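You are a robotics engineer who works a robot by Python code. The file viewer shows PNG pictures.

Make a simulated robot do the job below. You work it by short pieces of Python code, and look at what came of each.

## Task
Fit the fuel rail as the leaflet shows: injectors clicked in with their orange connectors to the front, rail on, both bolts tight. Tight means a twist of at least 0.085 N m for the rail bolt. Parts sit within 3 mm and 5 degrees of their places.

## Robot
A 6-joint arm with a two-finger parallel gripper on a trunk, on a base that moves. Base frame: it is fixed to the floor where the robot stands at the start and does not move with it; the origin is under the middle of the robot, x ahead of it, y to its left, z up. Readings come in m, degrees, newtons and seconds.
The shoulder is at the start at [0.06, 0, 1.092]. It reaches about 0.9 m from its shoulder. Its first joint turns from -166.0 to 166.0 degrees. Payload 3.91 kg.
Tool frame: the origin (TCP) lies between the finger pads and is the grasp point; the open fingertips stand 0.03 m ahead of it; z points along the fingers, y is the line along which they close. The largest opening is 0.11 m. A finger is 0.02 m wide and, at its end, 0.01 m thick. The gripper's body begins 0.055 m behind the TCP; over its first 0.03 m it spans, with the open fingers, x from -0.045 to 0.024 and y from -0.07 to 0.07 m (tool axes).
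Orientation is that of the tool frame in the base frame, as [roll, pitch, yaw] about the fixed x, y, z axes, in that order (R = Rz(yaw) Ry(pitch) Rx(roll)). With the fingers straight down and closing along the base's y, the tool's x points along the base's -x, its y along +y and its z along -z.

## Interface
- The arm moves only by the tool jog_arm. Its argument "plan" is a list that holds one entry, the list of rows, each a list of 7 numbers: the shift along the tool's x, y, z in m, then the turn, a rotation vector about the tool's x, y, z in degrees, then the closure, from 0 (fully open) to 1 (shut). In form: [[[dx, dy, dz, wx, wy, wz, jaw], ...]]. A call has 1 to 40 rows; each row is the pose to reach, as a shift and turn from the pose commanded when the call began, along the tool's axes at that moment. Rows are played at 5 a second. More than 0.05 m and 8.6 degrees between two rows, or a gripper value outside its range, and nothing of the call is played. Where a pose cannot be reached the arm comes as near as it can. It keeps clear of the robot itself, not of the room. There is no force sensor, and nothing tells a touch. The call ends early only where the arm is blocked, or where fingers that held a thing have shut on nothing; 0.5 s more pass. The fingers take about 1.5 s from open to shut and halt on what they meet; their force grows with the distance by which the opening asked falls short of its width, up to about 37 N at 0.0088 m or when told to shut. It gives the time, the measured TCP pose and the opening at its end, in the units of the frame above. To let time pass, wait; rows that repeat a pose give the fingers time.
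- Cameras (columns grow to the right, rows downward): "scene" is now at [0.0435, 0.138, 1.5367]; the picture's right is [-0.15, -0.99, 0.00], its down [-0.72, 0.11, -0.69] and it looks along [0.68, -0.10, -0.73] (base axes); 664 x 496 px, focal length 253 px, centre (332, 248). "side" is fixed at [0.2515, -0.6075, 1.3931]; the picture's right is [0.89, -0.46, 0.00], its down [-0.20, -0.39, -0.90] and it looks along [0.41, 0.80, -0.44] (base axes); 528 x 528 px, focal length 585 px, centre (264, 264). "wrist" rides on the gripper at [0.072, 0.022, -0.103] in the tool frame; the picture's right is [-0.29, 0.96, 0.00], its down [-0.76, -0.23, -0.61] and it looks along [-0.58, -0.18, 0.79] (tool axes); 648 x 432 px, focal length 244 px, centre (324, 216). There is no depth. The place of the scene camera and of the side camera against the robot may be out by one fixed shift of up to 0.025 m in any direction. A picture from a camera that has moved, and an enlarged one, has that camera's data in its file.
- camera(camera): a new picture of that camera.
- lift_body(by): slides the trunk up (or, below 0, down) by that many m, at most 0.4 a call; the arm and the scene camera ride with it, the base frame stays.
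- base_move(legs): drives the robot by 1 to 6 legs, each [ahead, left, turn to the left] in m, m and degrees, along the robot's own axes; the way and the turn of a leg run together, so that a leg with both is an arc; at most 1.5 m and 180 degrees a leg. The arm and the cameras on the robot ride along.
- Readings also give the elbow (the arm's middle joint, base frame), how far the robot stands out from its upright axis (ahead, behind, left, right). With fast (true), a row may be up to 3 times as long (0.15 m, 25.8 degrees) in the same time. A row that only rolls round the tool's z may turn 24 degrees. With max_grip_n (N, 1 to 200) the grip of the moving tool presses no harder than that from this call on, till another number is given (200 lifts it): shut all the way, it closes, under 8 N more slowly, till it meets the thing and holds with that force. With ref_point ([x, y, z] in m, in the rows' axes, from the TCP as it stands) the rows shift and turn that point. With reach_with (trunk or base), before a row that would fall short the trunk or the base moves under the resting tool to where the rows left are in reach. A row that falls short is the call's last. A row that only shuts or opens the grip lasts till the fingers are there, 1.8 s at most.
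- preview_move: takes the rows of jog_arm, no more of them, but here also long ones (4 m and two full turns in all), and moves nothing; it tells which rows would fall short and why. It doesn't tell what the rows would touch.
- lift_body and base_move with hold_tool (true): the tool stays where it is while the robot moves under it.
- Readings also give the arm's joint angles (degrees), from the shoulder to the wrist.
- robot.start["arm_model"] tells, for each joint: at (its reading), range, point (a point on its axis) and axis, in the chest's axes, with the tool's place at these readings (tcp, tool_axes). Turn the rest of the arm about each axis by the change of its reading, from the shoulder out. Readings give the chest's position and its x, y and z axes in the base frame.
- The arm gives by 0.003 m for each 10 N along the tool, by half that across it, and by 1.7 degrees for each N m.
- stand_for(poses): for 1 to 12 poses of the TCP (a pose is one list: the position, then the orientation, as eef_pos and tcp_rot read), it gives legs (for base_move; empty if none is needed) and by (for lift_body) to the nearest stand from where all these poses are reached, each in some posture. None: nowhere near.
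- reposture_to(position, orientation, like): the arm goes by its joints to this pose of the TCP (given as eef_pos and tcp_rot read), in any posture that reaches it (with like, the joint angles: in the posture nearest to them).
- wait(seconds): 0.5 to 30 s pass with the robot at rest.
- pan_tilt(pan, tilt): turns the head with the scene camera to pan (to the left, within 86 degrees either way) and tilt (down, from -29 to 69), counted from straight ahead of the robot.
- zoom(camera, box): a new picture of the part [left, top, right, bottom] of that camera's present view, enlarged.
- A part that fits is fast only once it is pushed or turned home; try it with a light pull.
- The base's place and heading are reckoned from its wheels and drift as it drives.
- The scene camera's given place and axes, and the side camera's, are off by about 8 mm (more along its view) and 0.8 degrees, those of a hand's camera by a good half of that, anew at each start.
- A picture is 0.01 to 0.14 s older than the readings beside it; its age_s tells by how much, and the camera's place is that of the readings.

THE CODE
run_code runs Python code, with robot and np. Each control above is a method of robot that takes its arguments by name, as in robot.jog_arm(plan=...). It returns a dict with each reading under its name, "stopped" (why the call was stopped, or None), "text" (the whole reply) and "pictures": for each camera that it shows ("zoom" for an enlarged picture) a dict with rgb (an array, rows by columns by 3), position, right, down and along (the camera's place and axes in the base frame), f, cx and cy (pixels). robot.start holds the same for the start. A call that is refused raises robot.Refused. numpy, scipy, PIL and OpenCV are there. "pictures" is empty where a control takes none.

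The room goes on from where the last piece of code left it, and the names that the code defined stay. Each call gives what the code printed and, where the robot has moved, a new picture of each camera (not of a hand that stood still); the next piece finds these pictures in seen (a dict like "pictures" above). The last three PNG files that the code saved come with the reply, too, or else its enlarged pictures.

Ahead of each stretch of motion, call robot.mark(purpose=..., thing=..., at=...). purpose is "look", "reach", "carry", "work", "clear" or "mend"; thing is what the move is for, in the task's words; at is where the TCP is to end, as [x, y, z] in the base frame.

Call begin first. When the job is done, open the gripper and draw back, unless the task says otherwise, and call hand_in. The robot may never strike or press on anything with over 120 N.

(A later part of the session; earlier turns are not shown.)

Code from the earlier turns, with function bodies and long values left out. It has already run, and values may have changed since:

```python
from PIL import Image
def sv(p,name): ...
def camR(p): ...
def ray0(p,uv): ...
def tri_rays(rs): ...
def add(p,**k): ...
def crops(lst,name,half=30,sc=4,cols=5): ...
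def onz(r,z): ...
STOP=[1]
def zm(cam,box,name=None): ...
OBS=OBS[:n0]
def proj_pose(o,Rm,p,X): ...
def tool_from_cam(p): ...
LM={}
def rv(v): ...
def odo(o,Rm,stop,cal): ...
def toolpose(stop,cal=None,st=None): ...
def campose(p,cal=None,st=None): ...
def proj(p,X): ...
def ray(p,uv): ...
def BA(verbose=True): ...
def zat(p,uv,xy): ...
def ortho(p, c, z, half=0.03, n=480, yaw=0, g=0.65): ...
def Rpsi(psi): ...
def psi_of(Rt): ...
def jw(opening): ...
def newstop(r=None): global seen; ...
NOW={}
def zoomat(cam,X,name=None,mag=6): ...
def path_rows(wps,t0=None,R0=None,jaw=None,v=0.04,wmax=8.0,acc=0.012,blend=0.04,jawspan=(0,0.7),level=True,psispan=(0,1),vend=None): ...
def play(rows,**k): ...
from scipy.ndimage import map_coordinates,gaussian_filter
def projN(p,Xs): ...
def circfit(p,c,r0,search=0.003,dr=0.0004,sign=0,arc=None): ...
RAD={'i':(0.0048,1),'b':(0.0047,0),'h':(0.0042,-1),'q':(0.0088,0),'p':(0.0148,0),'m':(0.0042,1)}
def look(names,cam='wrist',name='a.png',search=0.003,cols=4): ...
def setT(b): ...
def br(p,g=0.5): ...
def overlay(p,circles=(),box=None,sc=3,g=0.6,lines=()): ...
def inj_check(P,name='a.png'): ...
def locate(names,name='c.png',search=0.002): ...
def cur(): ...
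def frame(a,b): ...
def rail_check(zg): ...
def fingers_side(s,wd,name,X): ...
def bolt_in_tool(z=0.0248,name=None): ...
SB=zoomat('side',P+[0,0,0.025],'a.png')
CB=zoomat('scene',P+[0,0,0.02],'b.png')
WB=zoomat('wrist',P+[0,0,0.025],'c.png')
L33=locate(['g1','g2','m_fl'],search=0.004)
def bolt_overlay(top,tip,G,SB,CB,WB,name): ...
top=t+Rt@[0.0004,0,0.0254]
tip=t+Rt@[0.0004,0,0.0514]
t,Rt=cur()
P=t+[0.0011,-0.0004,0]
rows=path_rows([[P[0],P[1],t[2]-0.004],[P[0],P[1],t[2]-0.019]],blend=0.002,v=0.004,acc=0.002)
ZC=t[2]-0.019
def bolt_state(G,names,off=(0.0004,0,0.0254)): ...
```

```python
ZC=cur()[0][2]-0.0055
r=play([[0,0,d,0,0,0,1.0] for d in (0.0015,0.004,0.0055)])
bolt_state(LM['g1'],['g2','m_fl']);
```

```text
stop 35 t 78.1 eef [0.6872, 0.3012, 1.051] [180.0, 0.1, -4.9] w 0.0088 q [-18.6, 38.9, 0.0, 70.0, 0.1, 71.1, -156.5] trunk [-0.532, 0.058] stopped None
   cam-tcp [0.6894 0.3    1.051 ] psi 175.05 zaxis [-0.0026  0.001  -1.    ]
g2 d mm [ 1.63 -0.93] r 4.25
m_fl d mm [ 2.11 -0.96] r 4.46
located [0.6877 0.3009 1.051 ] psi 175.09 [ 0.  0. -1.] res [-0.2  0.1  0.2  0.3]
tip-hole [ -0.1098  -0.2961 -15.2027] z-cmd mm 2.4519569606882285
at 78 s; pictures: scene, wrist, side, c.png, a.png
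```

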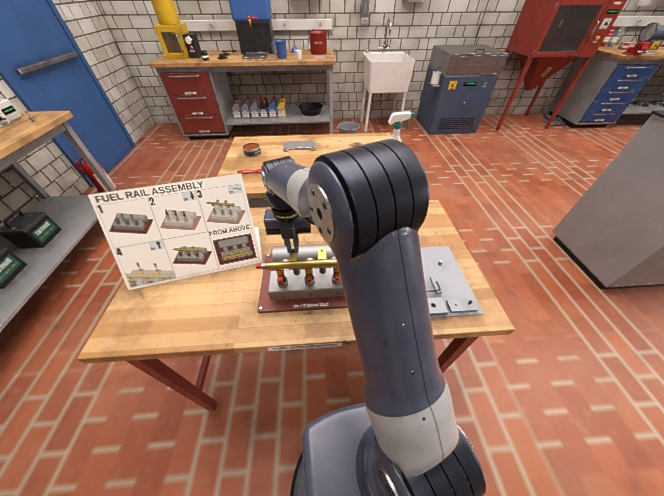

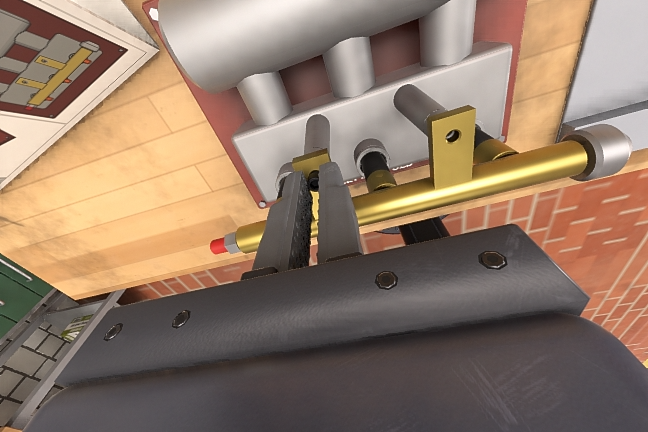

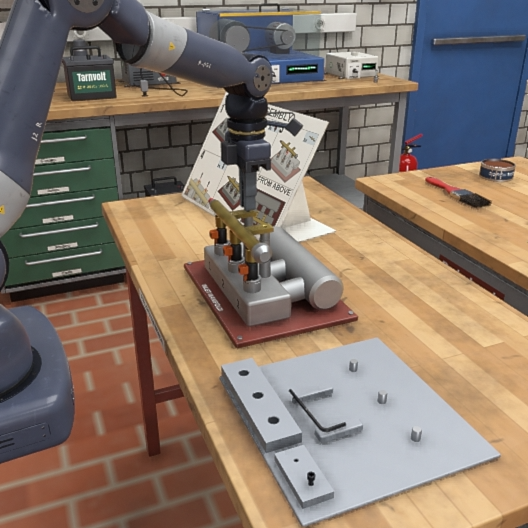

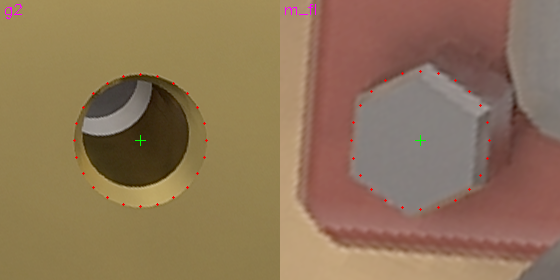

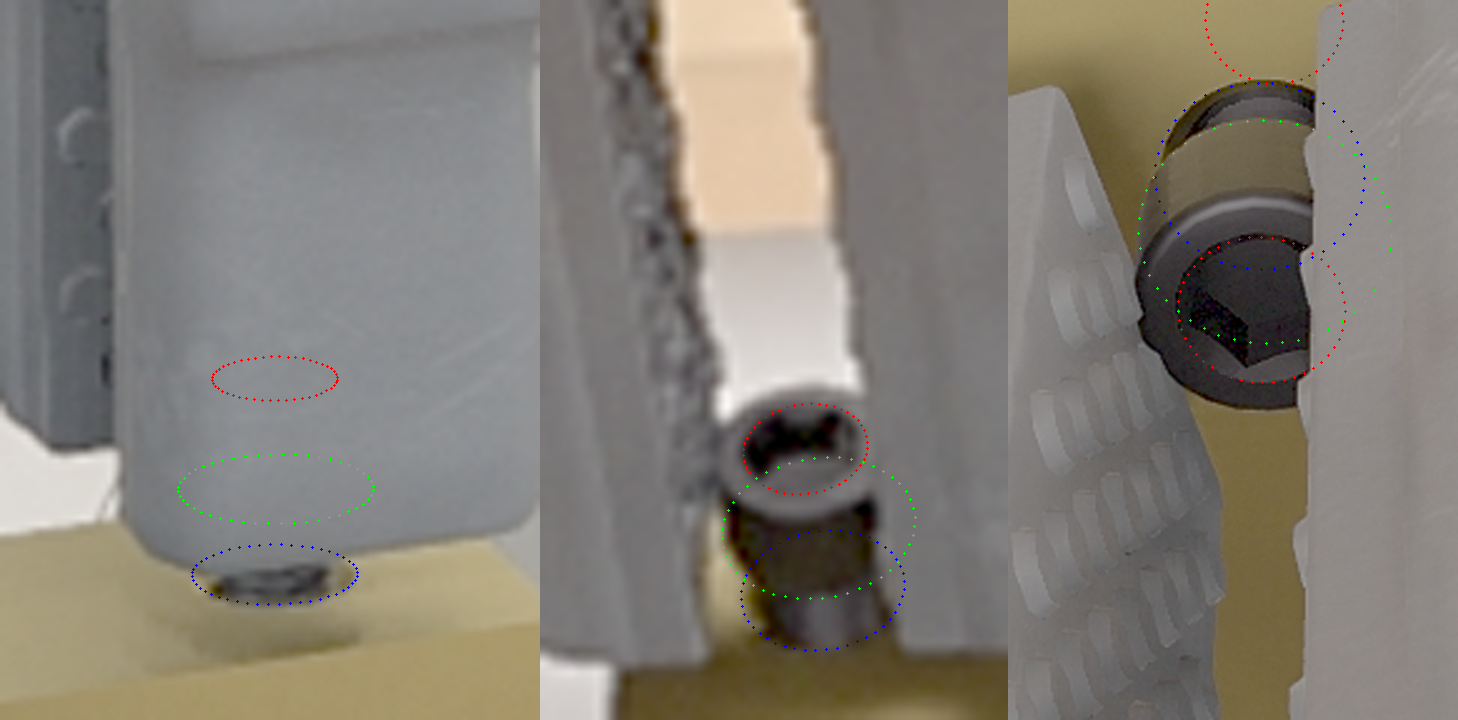

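```python
def roll_rows(ang,jaw,step=23.5):
    a=abs(ang);n=int(np.ceil(a/step+1.0))
    w=np.ones(n);w[0]=w[-1]=0.5
    c=np.cumsum(w)/w.sum()*ang
    return [[0,0,0,0,0,float(x),jaw] for x in c]
robot.mark(purpose='work',thing='rail bolt 1',at=[0.688,0.301,1.047])
r=play(roll_rows(322,1.0),ref_point=[0.0003,0,0.0254])
print(r['text'])
G=LM['g1']
SB=zoomat('side',G+[0,0,0.015]);CB=zoomat('scene',G+[0,0,0.01]);WB=zoomat('wrist',G+[0,0,0.012])
t,Rt=toolpose(STOP[0]);top=t+Rt@[0.0004,0,0.0254];bolt_overlay(top,top+Rt@[0,0,0.026],G,SB,CB,WB,'a.png')
```

```text
stop 36 t 81.5 eef [0.6859, 0.3012, 1.0492] [179.7, 0.1, 33.1] w 0.0088 q [-18.7, 38.9, 0.0, 70.2, -0.2, 70.9, 165.6] trunk [-0.532, 0.058] stopped None
   cam-tcp [0.6887 0.3001 1.049 ] psi -146.91 zaxis [ 0.0015 -0.0016 -1.    ]
t: 81.5
eef_pos: [0.6859, 0.3012, 1.0492]
tcp_rot: [179.7, 0.1, 33.1]
width: 0.0088
joint angles: [-18.7, 38.9, 0.0, 70.2, -0.2, 70.9, 165.6]
elbow: [0.3958, 0.2018, 1.394]
joints allow a turn about the tool's z of: [0.0, -330.0]
trunk travel left (down, up): [-0.532, 0.058]
robot x, y, heading: [0.1412, 0.1371, 0.2]
stands out: [0.643, 0.296, 0.296, 0.296]
chest position: [0.1394, 0.1372, 1.0907]
chest axes: [[1.0, -0.0004, -0.0008], [0.0004, 1.0, -0.0008], [0.0008, 0.0008, 1.0]]
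head pan, tilt: [-8.4, 46.7]
at 81 s; pictures: scene, wrist, side, a.png
```

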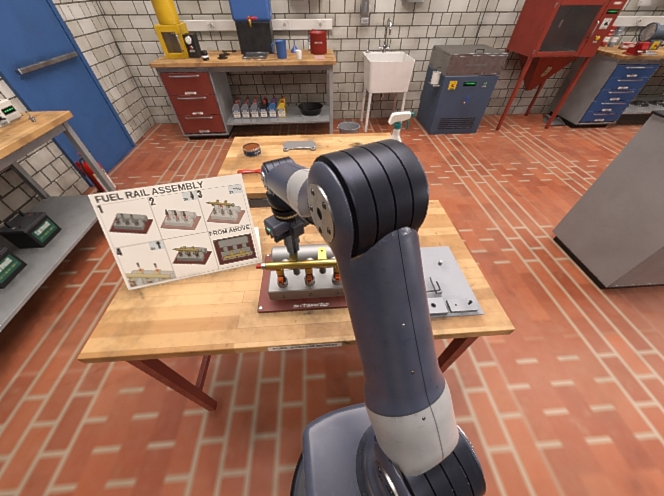

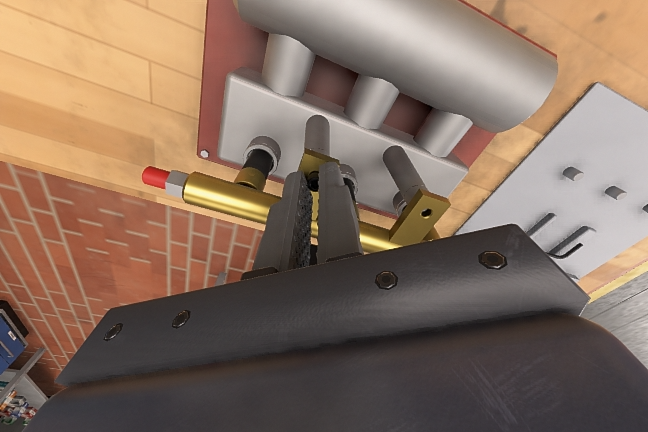

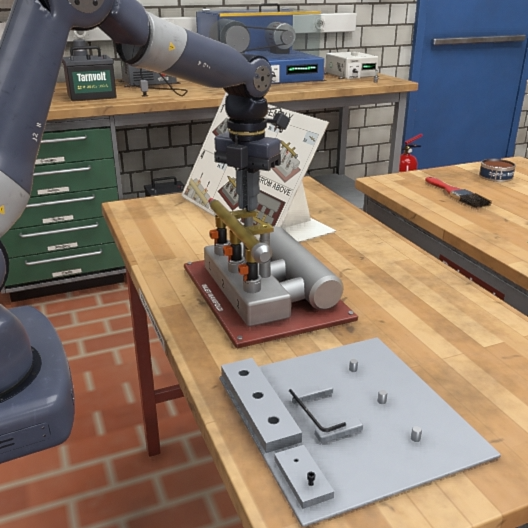

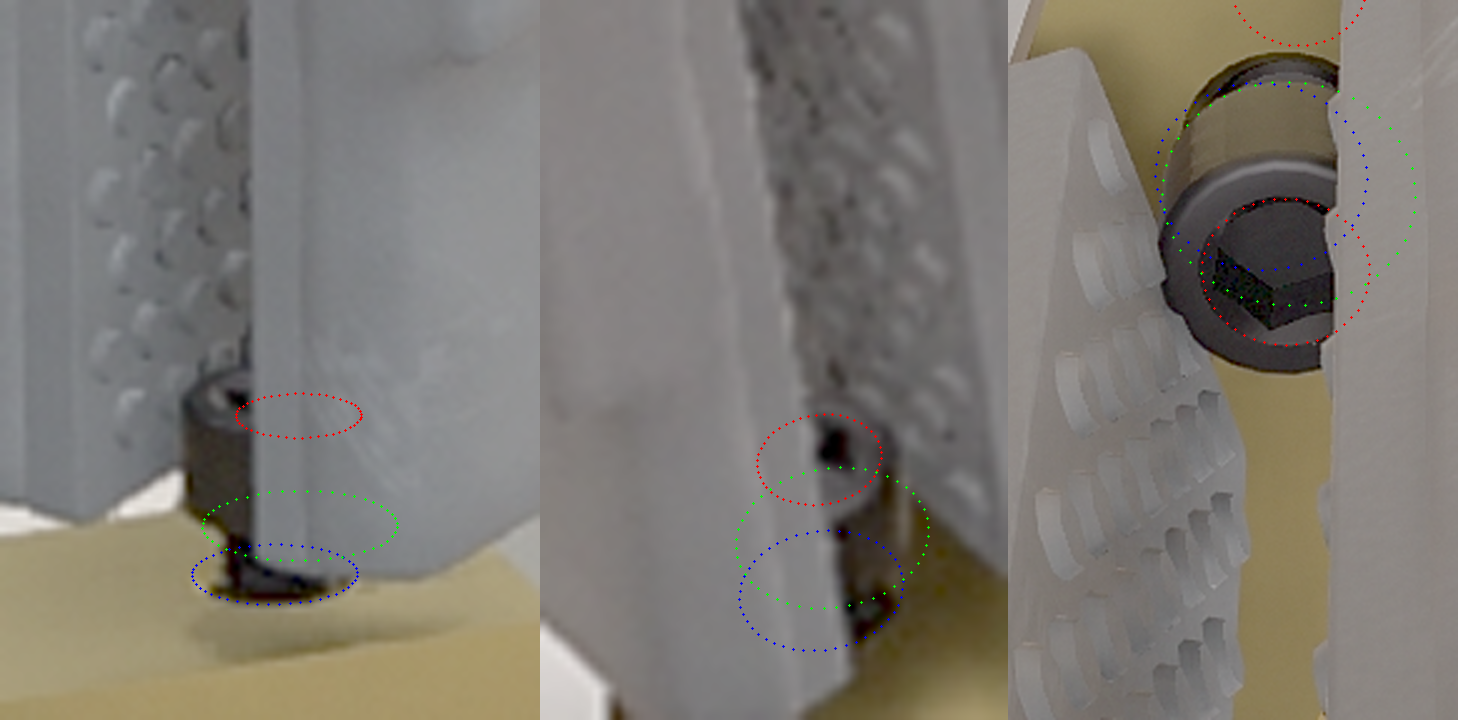

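```python
bolt_state(LM['g1'],['g2','m_fl']);
OPEN=jw(0.018)
r=play([[0,0,0,0,0,0,OPEN]]+roll_rows(-330,OPEN))
def head_state(G,names,name='b.png'):
    L=locate(names,search=0.004)
    t,Rt=toolpose(STOP[0])
    SB=zoomat('side',G+[0,0,0.015]);CB=zoomat('scene',G+[0,0,0.01]);WB=zoomat('wrist',G+[0,0,0.012])
    X=t+Rt@[0,0,0.025]
    C,r_=circfit(WB,X,0.00325,0.002,sign=-1,dr=0.0001)
    z,miss=zat(WB,proj(WB,C),G);top=np.r_[G[:2],z]
    print('head top z %.4f gap mm %.2f miss %.2f'%(z,(z-G[2]-0.006)*1000,miss*1000),'in tool',Rt.T@(onz(ray(WB,proj(WB,C)),z)-t)*1000)
    bolt_overlay(top,top-[0,0,0.026],G,SB,CB,WB,name)
    return SB,CB,WB,Rt.T@(onz(ray(WB,proj(WB,C)),z)-t)
G1c=np.r_[LM['q1'][:2],LM['g1'][2]]
hs=head_state(G1c,['g2','m_fl'])
```

```text
g2 d mm [2.52 0.97] r 3.85
m_fl d mm [ 2.6  -0.75] r 4.43
located [0.687  0.3001 1.0505] psi -146.94 [ 0.  0. -1.] res [ 0.   0.3 -0.2  0.1]
tip-hole [ -0.6029  -0.901  -15.7534] z-cmd mm 1.9000518020582113
stop 37 t 85.8 eef [0.6863, 0.3004, 1.0501] [179.8, 0.0, 3.3] w 0.0178 q [-18.6, 38.9, 0.0, 70.3, -0.2, 70.7, -164.6] trunk [-0.532, 0.058] stopped None
   cam-tcp [0.6882 0.2996 1.049 ] psi -176.71 zaxis [ 0.0011 -0.0026 -1.    ]
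g2 d mm [ 1.1 -0.4] r 4.24
m_fl d mm [ 1.56 -0.96] r 4.49
located [0.6873 0.3001 1.0494] psi -176.69 [ 0.  0. -1.] res [-0.1  0.  -0.   0.4]
head top z 1.0243 gap mm 3.52 miss 0.08 in tool [ 0.628  -0.714  25.0338]
at 86 s; pictures: scene, wrist, side, a.png, c.png, b.png
```

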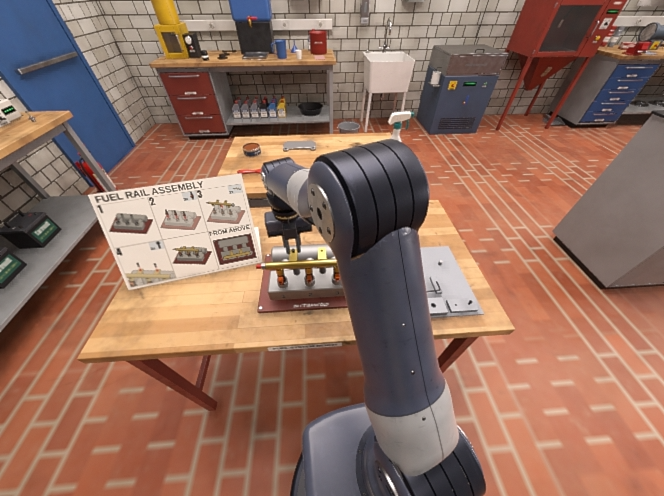

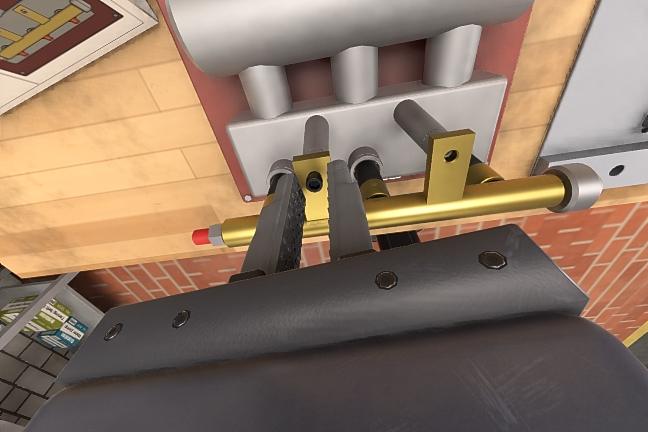

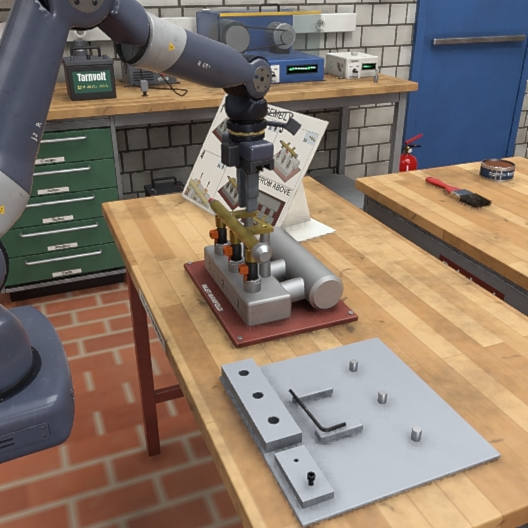

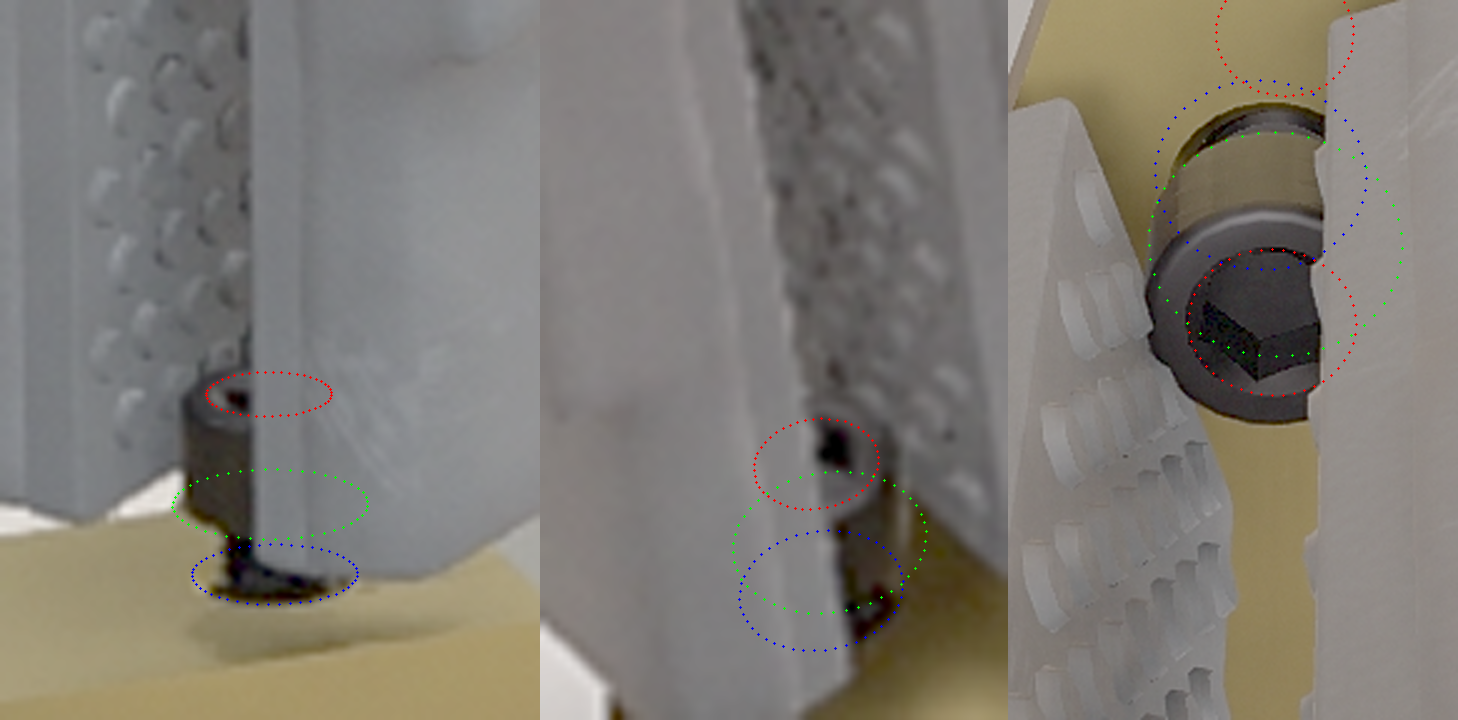

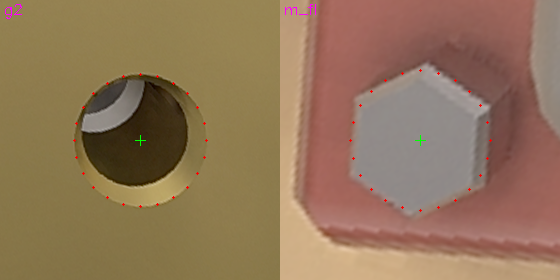

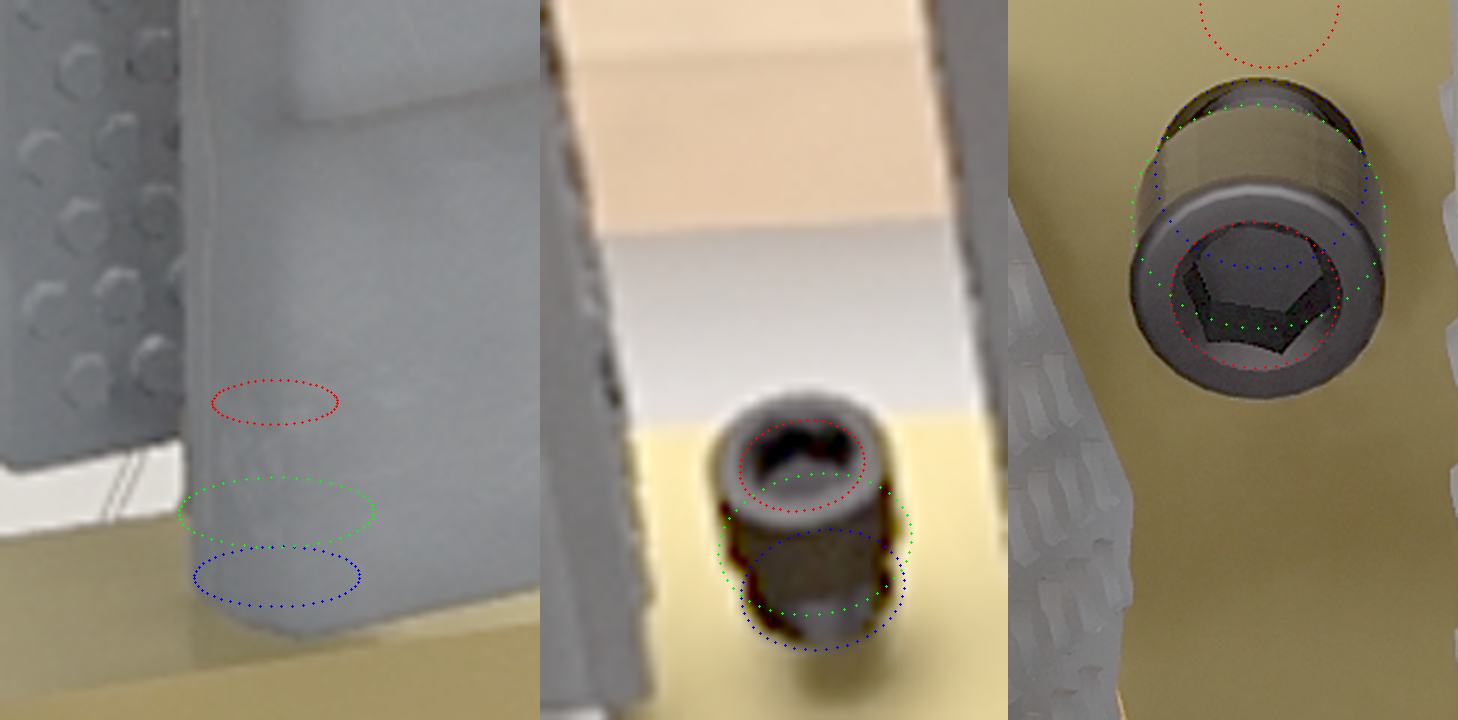

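```python
def stroke(off,ang=330,back=330,zt=0.0248):
    d=[float(off[0]),float(off[1]),float(off[2]-zt)]
    rows=[[d[0],d[1],d[2],0,0,0,jw(0.014)],[d[0],d[1],d[2],0,0,0,1.0]]
    for q in roll_rows(ang,1.0): rows.append([d[0],d[1],d[2]+0.001*q[5]/360,0,0,q[5],1.0])
    return rows
try:
    r=play(stroke(hs[3]*[0.8,0.8,1]))
    WA=zoomat('wrist',G1c+[0,0,0.012])
    r=play([[0,0,0,0,0,0,OPEN]]+roll_rows(-330,OPEN))
    hs=head_state(G1c,['g2','m_fl'])
except robot.Refused as e: print('refused',e)
```

```text
stop 38 t 90.2 eef [0.6864, 0.3009, 1.0473] [-180.0, 0.1, 33.1] w 0.0083 q [-18.6, 39.2, 0.0, 70.2, 0.0, 70.6, 165.5] trunk [-0.532, 0.058] stopped None
   cam-tcp [0.6892 0.3014 1.0469] psi -146.90 zaxis [-0.001   0.0008 -1.    ]
stop 39 t 94.3 eef [0.6865, 0.301, 1.0484] [179.9, 0.1, 3.3] w 0.0184 q [-18.5, 39.2, 0.0, 69.9, 0.1, 70.9, -164.8] trunk [-0.532, 0.058] stopped None
   cam-tcp [0.6907 0.3007 1.0491] psi -176.69 zaxis [-0.0035 -0.0006 -1.    ]
g2 d mm [ 1.23 -0.45] r 4.27
m_fl d mm [ 2.12 -0.36] r 4.51
located [0.6894 0.3011 1.0491] psi -176.59 [ 0.  0. -1.] res [-0.2 -0.1  0.3  0.5]
head top z 1.0216 gap mm 0.74 miss 0.14 in tool [-1.2611 -0.0591 27.5188]
at 94 s; pictures: scene, wrist, side, c.png, b.png
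```

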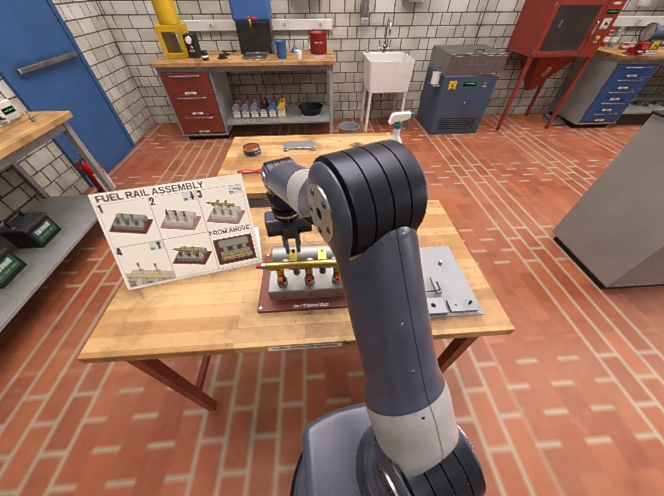

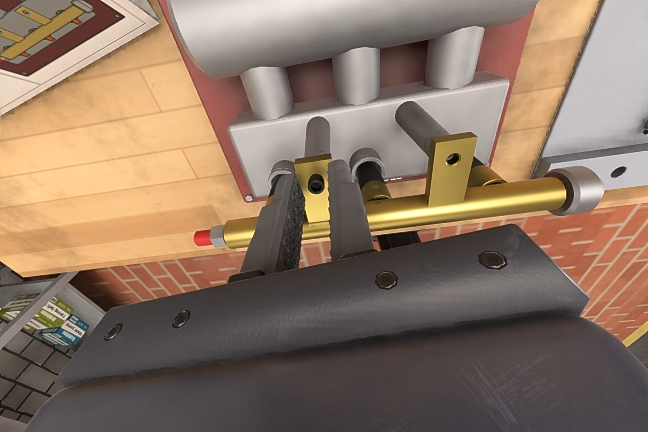

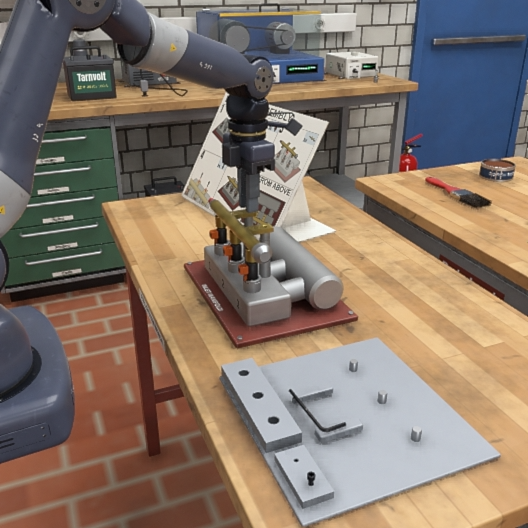

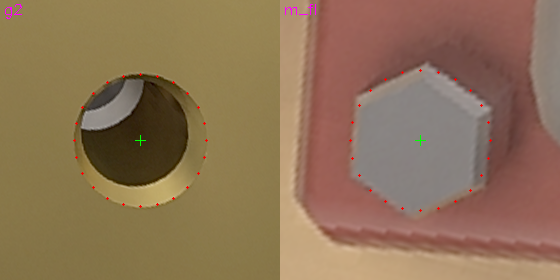

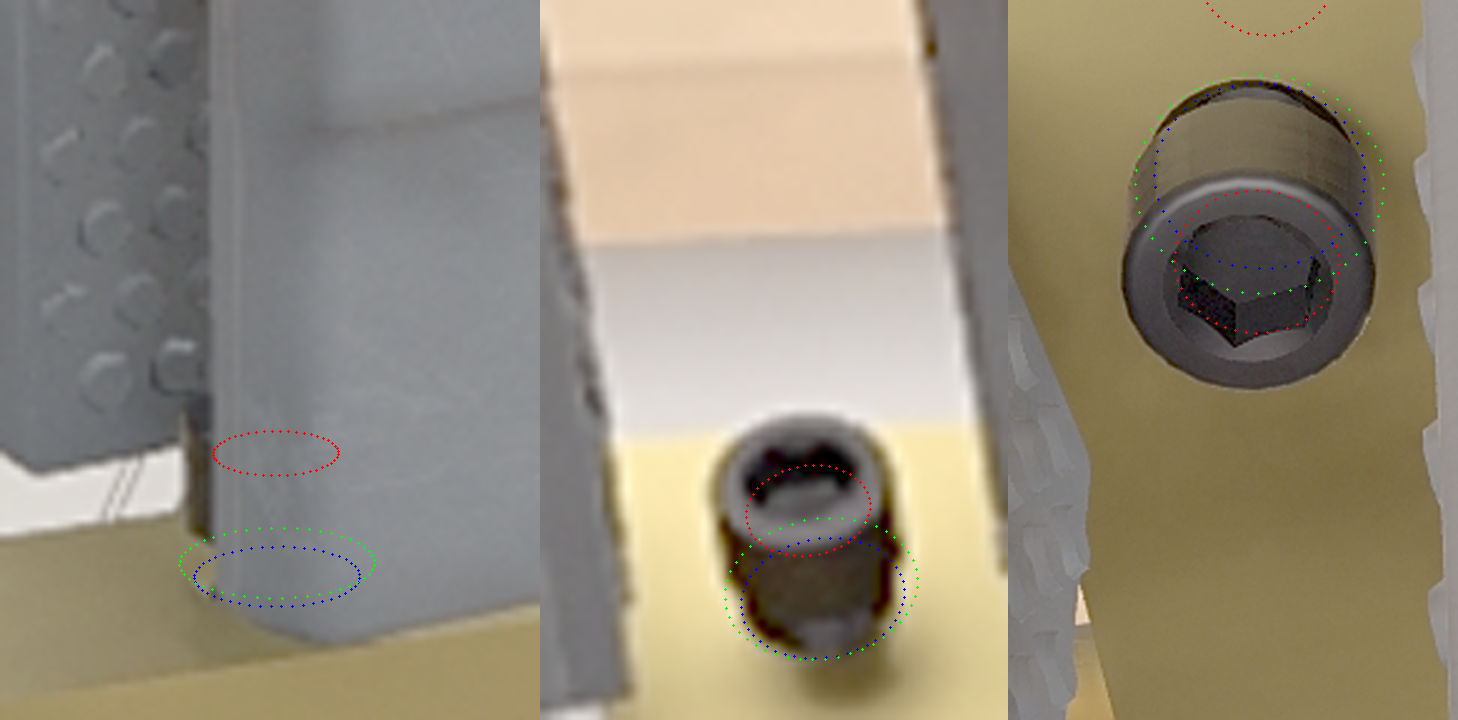

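```python
def head_fit(WB,G,zg):
    o,_=campose(WB);a=np.degrees(np.arctan2(G[1]-o[1],G[0]-o[0]))
    C,r_=circfit(WB,np.r_[G[:2],zg-0.0003],0.0049,0.0025,sign=-1,dr=0.00008,arc=(a-85,a+85))
    return C+[0,0,0.0003]
def head_state(G,names,zg,name='b.png'):
    L=locate(names,search=0.004)
    t,Rt=toolpose(STOP[0])
    SB=zoomat('side',G+[0,0,0.015]);CB=zoomat('scene',G+[0,0,0.01]);WB=zoomat('wrist',G+[0,0,0.012])
    C=head_fit(WB,G,zg)
    z,miss=zat(WB,proj(WB,C),G)
    print('head top z %.4f gap mm %.2f miss %.2f'%(z,(z-G[2]-0.006)*1000,miss*1000),'in tool (assumed z)',Rt.T@(C-t)*1000)
    bolt_overlay(C,C-[0,0,0.026],G,SB,CB,WB,name)
    return SB,CB,WB,Rt.T@(C-t),C
hs=head_state(G1c,['g2','m_fl'],1.0236)
```

```text
g2 d mm [-0.01 -0.01] r 4.27
m_fl d mm [0.1  0.02] r 4.52
located [0.6893 0.3011 1.0491] psi -176.59 [ 0.  0. -1.] res [-0.2 -0.1  0.3  0.5]
head top z 1.0233 gap mm 2.48 miss 0.33 in tool (assumed z) [-1.0293 -0.1793 25.4753]
at 94 s; pictures: c.png, b.png
```

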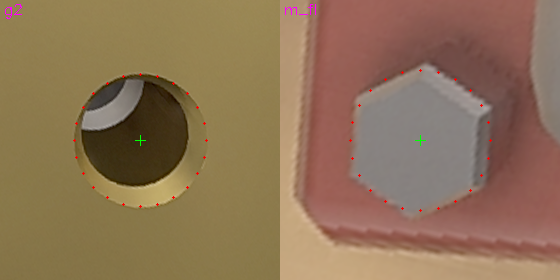

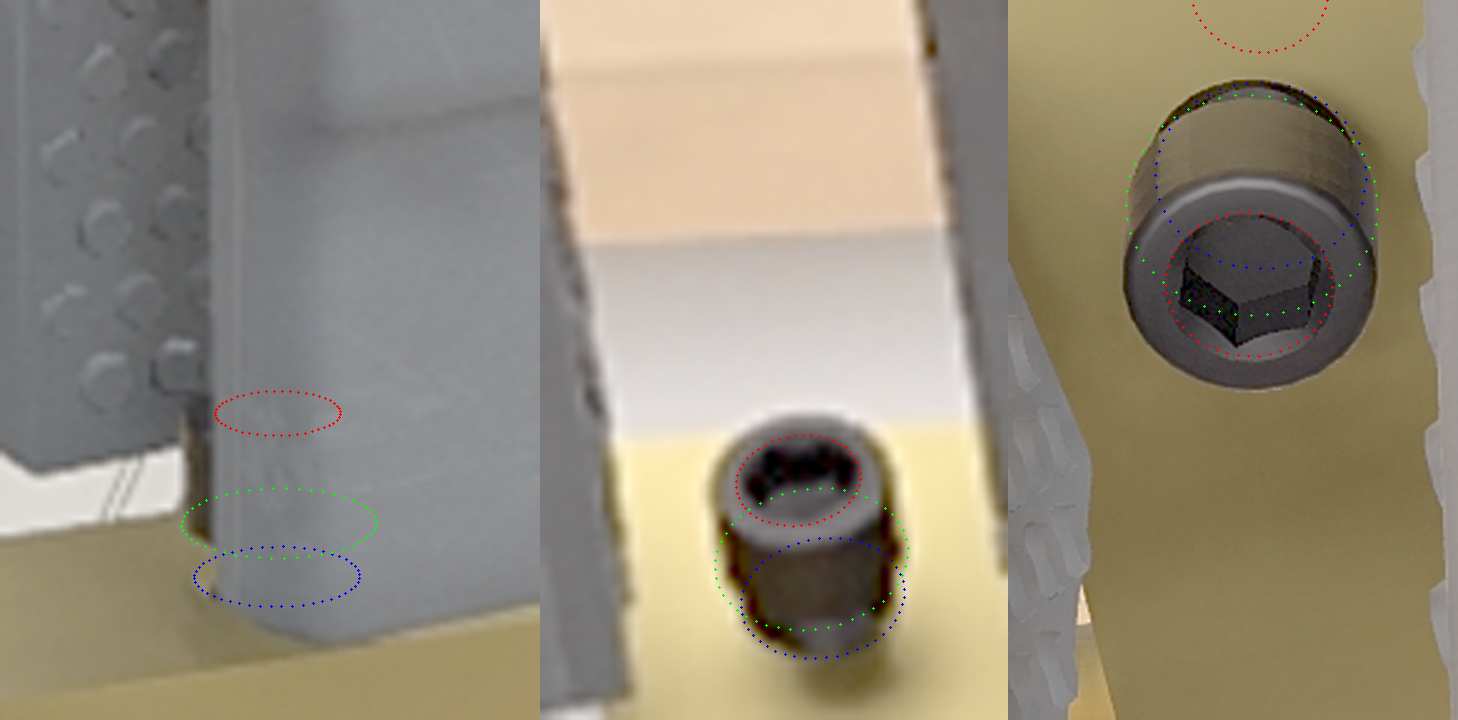

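```python
r=play(stroke([-0.0006,-0.0001,0.0248]))
r=play([[0,0,0,0,0,0,OPEN]]+roll_rows(-330,OPEN))
hs=head_state(G1c,['g2','m_fl'],1.0226,'a.png')
assert np.hypot(*hs[3][:2])<0.002
r=play(stroke([hs[3][0]*0.5,hs[3][1]*0.5,0.0248]))
r=play([[0,0,0,0,0,0,OPEN]]+roll_rows(-330,OPEN))
hs=head_state(G1c,['g2','m_fl'],1.0217,'b.png')
```

```text
stop 40 t 98.7 eef [0.6867, 0.3027, 1.0465] [179.8, 0.0, 33.0] w 0.0089 q [-18.7, 39.2, 0.0, 70.2, -0.1, 70.7, 165.6] trunk [-0.532, 0.058] stopped None
   cam-tcp [0.6889 0.3004 1.0474] psi -146.91 zaxis [-0.0012 -0.0038 -1.    ]
stop 41 t 102.7 eef [0.6868, 0.3016, 1.0475] [179.8, 0.0, 3.2] w 0.0178 q [-18.8, 39.1, 0.0, 70.4, -0.1, 70.5, -164.5] trunk [-0.532, 0.058] stopped None
   cam-tcp [0.6884 0.3009 1.0458] psi -176.77 zaxis [ 0.0005 -0.0046 -1.    ]
g2 d mm [ 1.34 -0.35] r 4.22
m_fl d mm [ 2.16 -2.11] r 4.44
located [0.6876 0.3016 1.047 ] psi -176.74 [ 0.  0. -1.] res [ 0.  -0.1 -0.3  0.6]
head top z 1.0224 gap mm 1.60 miss 0.02 in tool (assumed z) [ 0.368   0.7094 24.4173]
stop 42 t 107.0 eef [0.6878, 0.3015, 1.0459] [179.9, 0.2, 33.0] w 0.008 q [-18.7, 39.3, 0.0, 70.3, -0.2, 70.6, 165.8] trunk [-0.532, 0.058] stopped None
   cam-tcp [0.6897 0.3018 1.0465] psi -147.03 zaxis [-0.0016 -0.0039 -1.    ]
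stop 43 t 111.0 eef [0.6853, 0.3012, 1.0467] [179.8, 0.1, 3.2] w 0.0184 q [-18.7, 39.2, 0.0, 70.4, -0.2, 70.6, -164.5] trunk [-0.532, 0.058] stopped None
   cam-tcp [0.6875 0.3001 1.046 ] psi -176.86 zaxis [-0.003  -0.0045 -1.    ]
g2 d mm [-0.06 -0.47] r 4.24
m_fl d mm [ 0.79 -0.88] r 4.51
located [0.6875 0.3005 1.0462] psi -176.79 [ 0.  0. -1.] res [-0.1 -0.3 -0.   0.5]
head top z 1.0214 gap mm 0.62 miss 0.06 in tool (assumed z) [ 0.6609 -0.3076 24.4698]
at 111 s; pictures: scene, wrist, side, a.png, c.png, b.png
```

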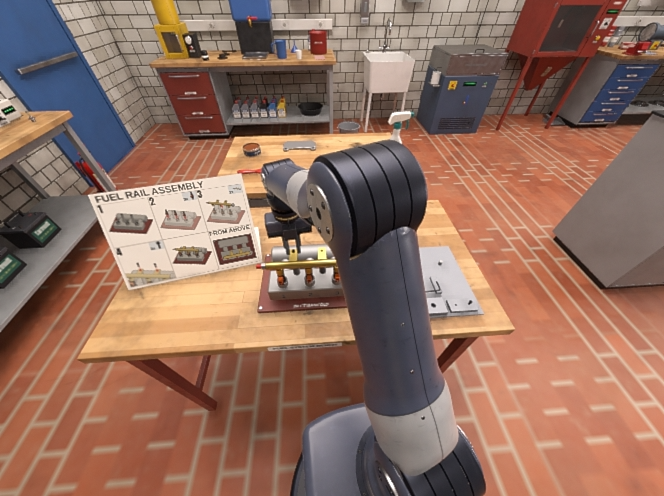

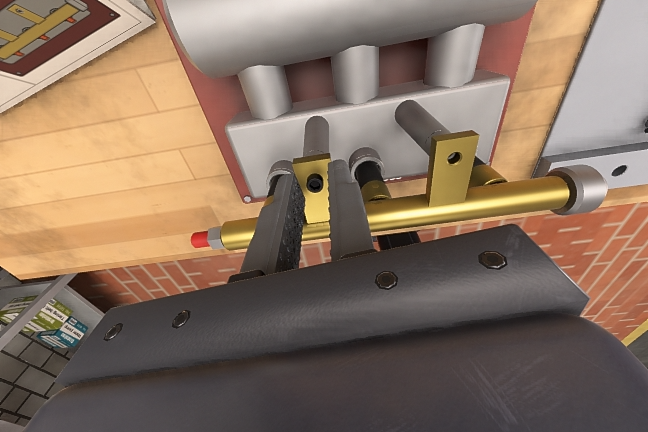

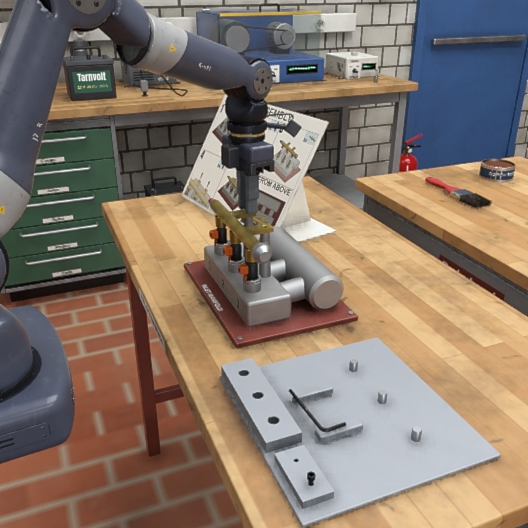

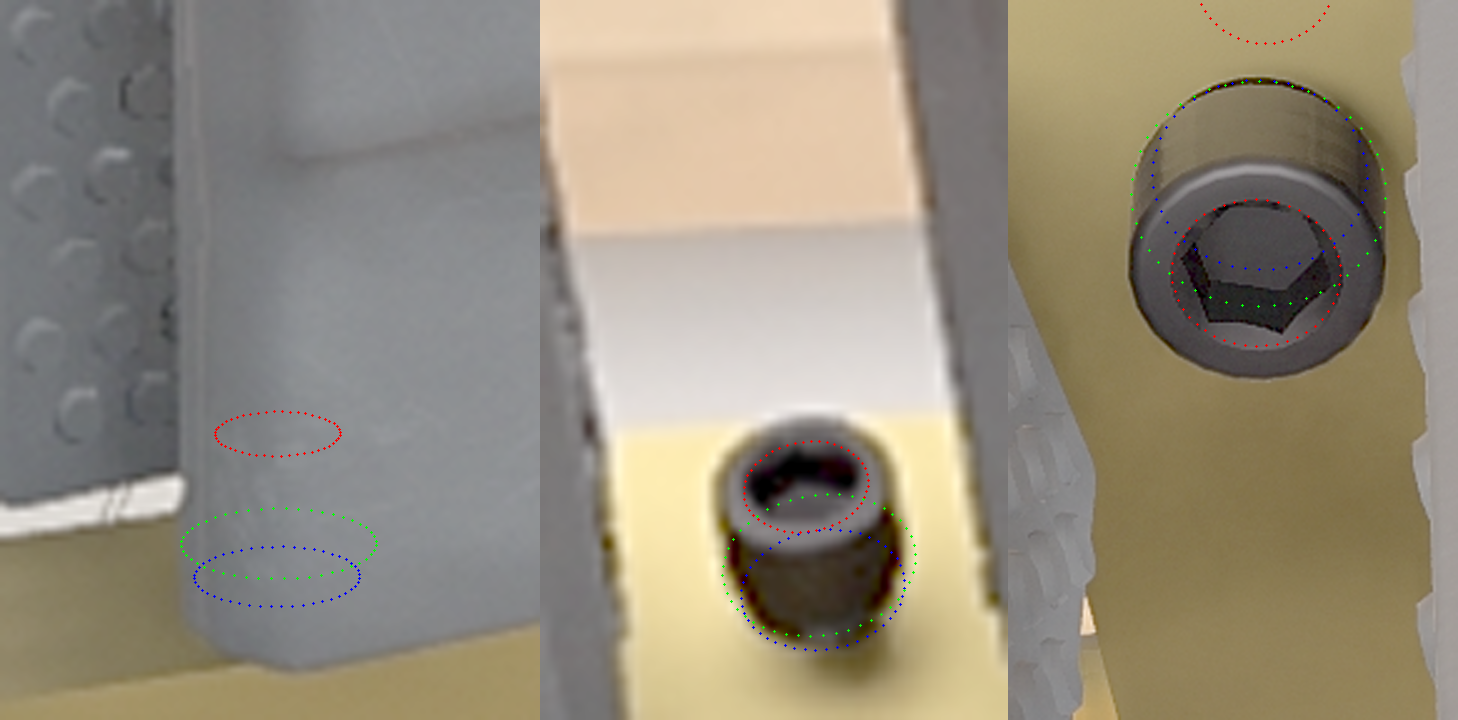

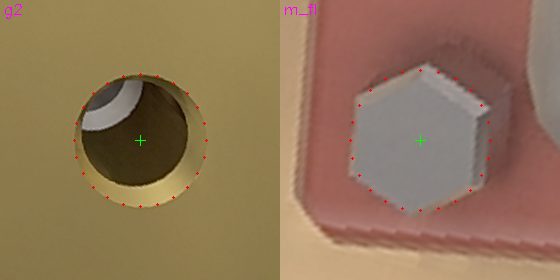

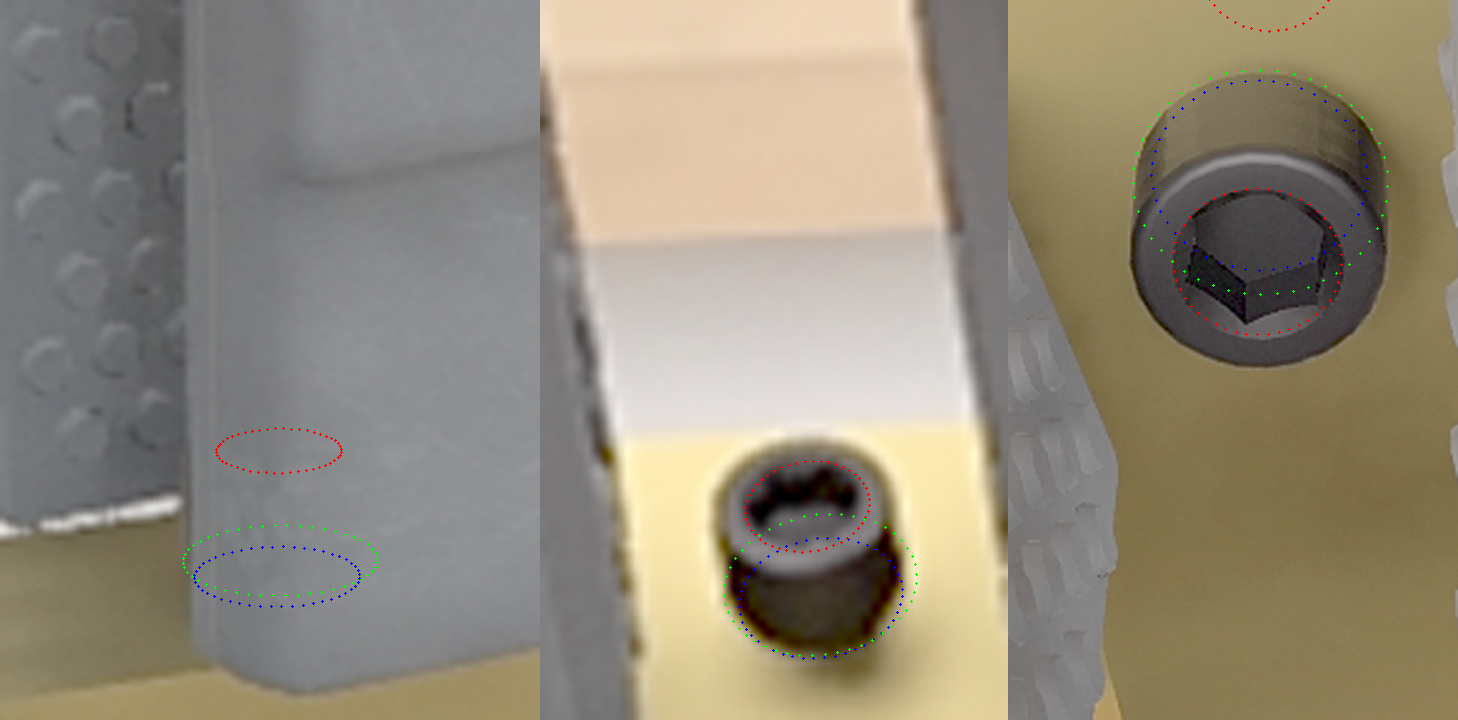

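```python
def stroke2(d,ang=330,feed=0.0007):
    d=[float(a) for a in d]
    rows=[[d[0],d[1],d[2],0,0,0,jw(0.014)],[d[0],d[1],d[2],0,0,0,1.0]]
    for q in roll_rows(ang,1.0): rows.append([d[0],d[1],d[2]+min(feed,0.001*q[5]/360),0,0,q[5],1.0])
    return rows
WB43=hs[2];C43=hs[4]
r=play(stroke2([0.0003,-0.0001,-0.0003]),max_grip_n=22)
def snap_all():
    return {'full':NOW['wrist'],'a':zm('wrist',[150,120,258,192]),'b':zm('wrist',[540,140,648,212]),'c':zm('wrist',[262,145,370,217])}
T44=snap_all()
G=G1c
SB=zoomat('side',G+[0,0,0.015]);CB=zoomat('scene',G+[0,0,0.01]);WB=zoomat('wrist',G+[0,0,0.012])
top=G+[0,0,0.006];bolt_overlay(top,top-[0,0,0.026],G,SB,CB,WB,'a.png')
```

```text
stop 44 t 115.6 eef [0.6862, 0.3021, 1.0456] [180.0, 0.0, 33.1] w 0.0089 q [-18.6, 39.2, 0.0, 70.5, 0.1, 70.2, 165.5] trunk [-0.532, 0.058] stopped None
   cam-tcp [0.6897 0.3007 1.0456] psi -146.90 zaxis [-0.0014  0.0009 -1.    ]
at 116 s; pictures: scene, wrist, side, a.png
```

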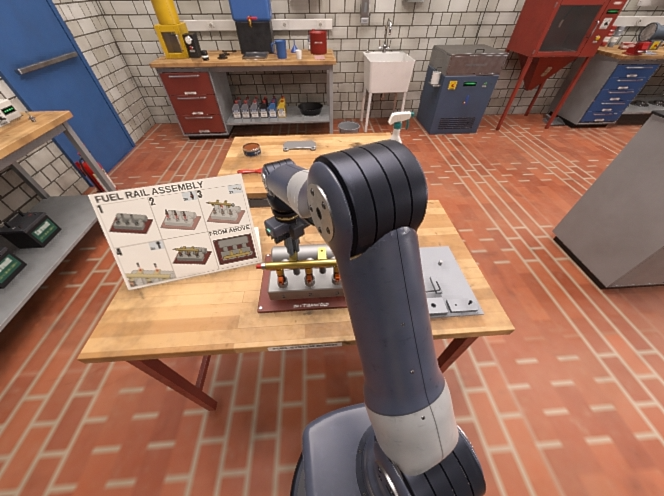

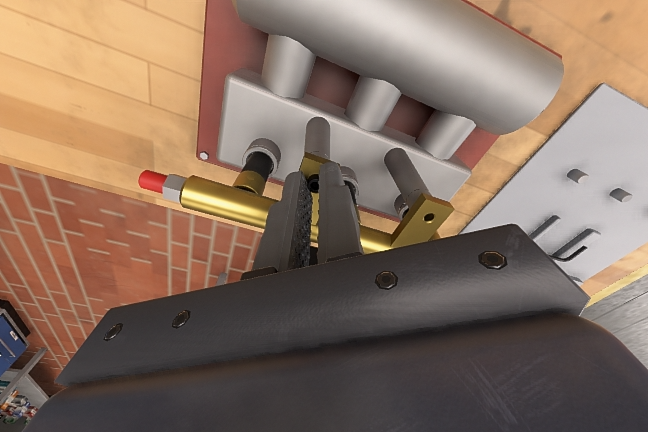

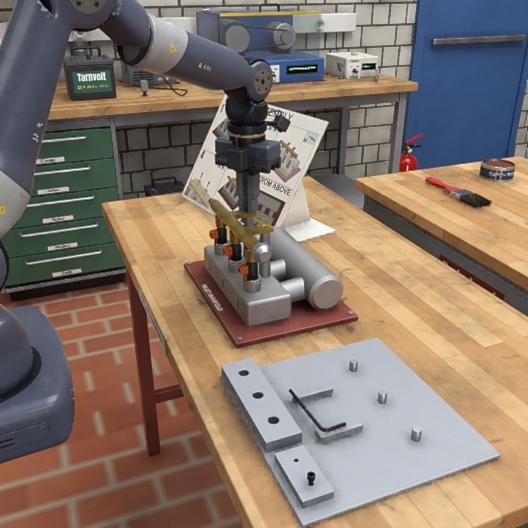

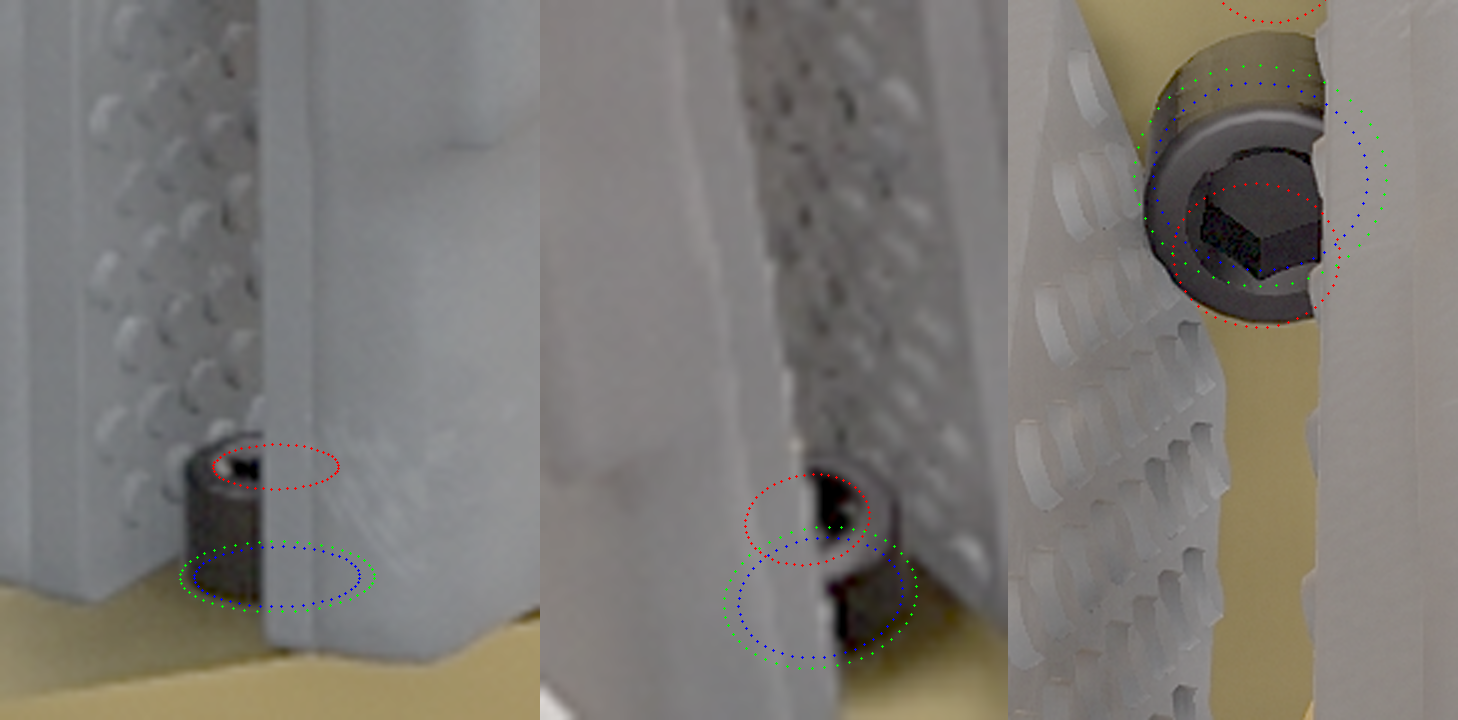

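```python
def hex_angle(p,C,arc=None):
    # angle (mod 60) of the socket's corners, from the dark hex outline
    im=gaussian_filter(np.sqrt(np.asarray(p['rgb']).astype(float).mean(2)),0.8)
    return None
r=play([[0,0,0,0,0,0,OPEN]]+roll_rows(-280,OPEN))
hs=head_state(G1c,['g2','m_br'],1.0210,'b.png')
Image.fromarray(np.hstack([ortho(WB43,C43,C43[2],0.007,560,g=0.45),ortho(hs[2],hs[4],hs[4][2],0.007,560,g=0.45)])).save('a.png')
```

```text
stop 45 t 119.1 eef [0.6862, 0.302, 1.0455] [179.8, -0.1, -46.6] w 0.0183 q [-18.6, 39.3, 0.0, 70.4, -0.1, 70.4, -114.7] trunk [-0.532, 0.058] stopped None
   cam-tcp [0.6882 0.2998 1.045 ] psi 133.30 zaxis [-0.0018 -0.0031 -1.    ]
g2 d mm [ 0.18 -0.59] r 4.25
m_br d mm [ 1.28 -2.62] r 3.80
located [0.6877 0.3001 1.0442] psi 133.34 [ 0.  0. -1.] res [ 0.2 -0.2 -0.1  0.1]
head top z 1.0193 gap mm -1.50 miss 0.22 in tool (assumed z) [ 0.5491 -0.1279 23.1562]
at 119 s; pictures: scene, wrist, side, c.png, b.png, a.png
```

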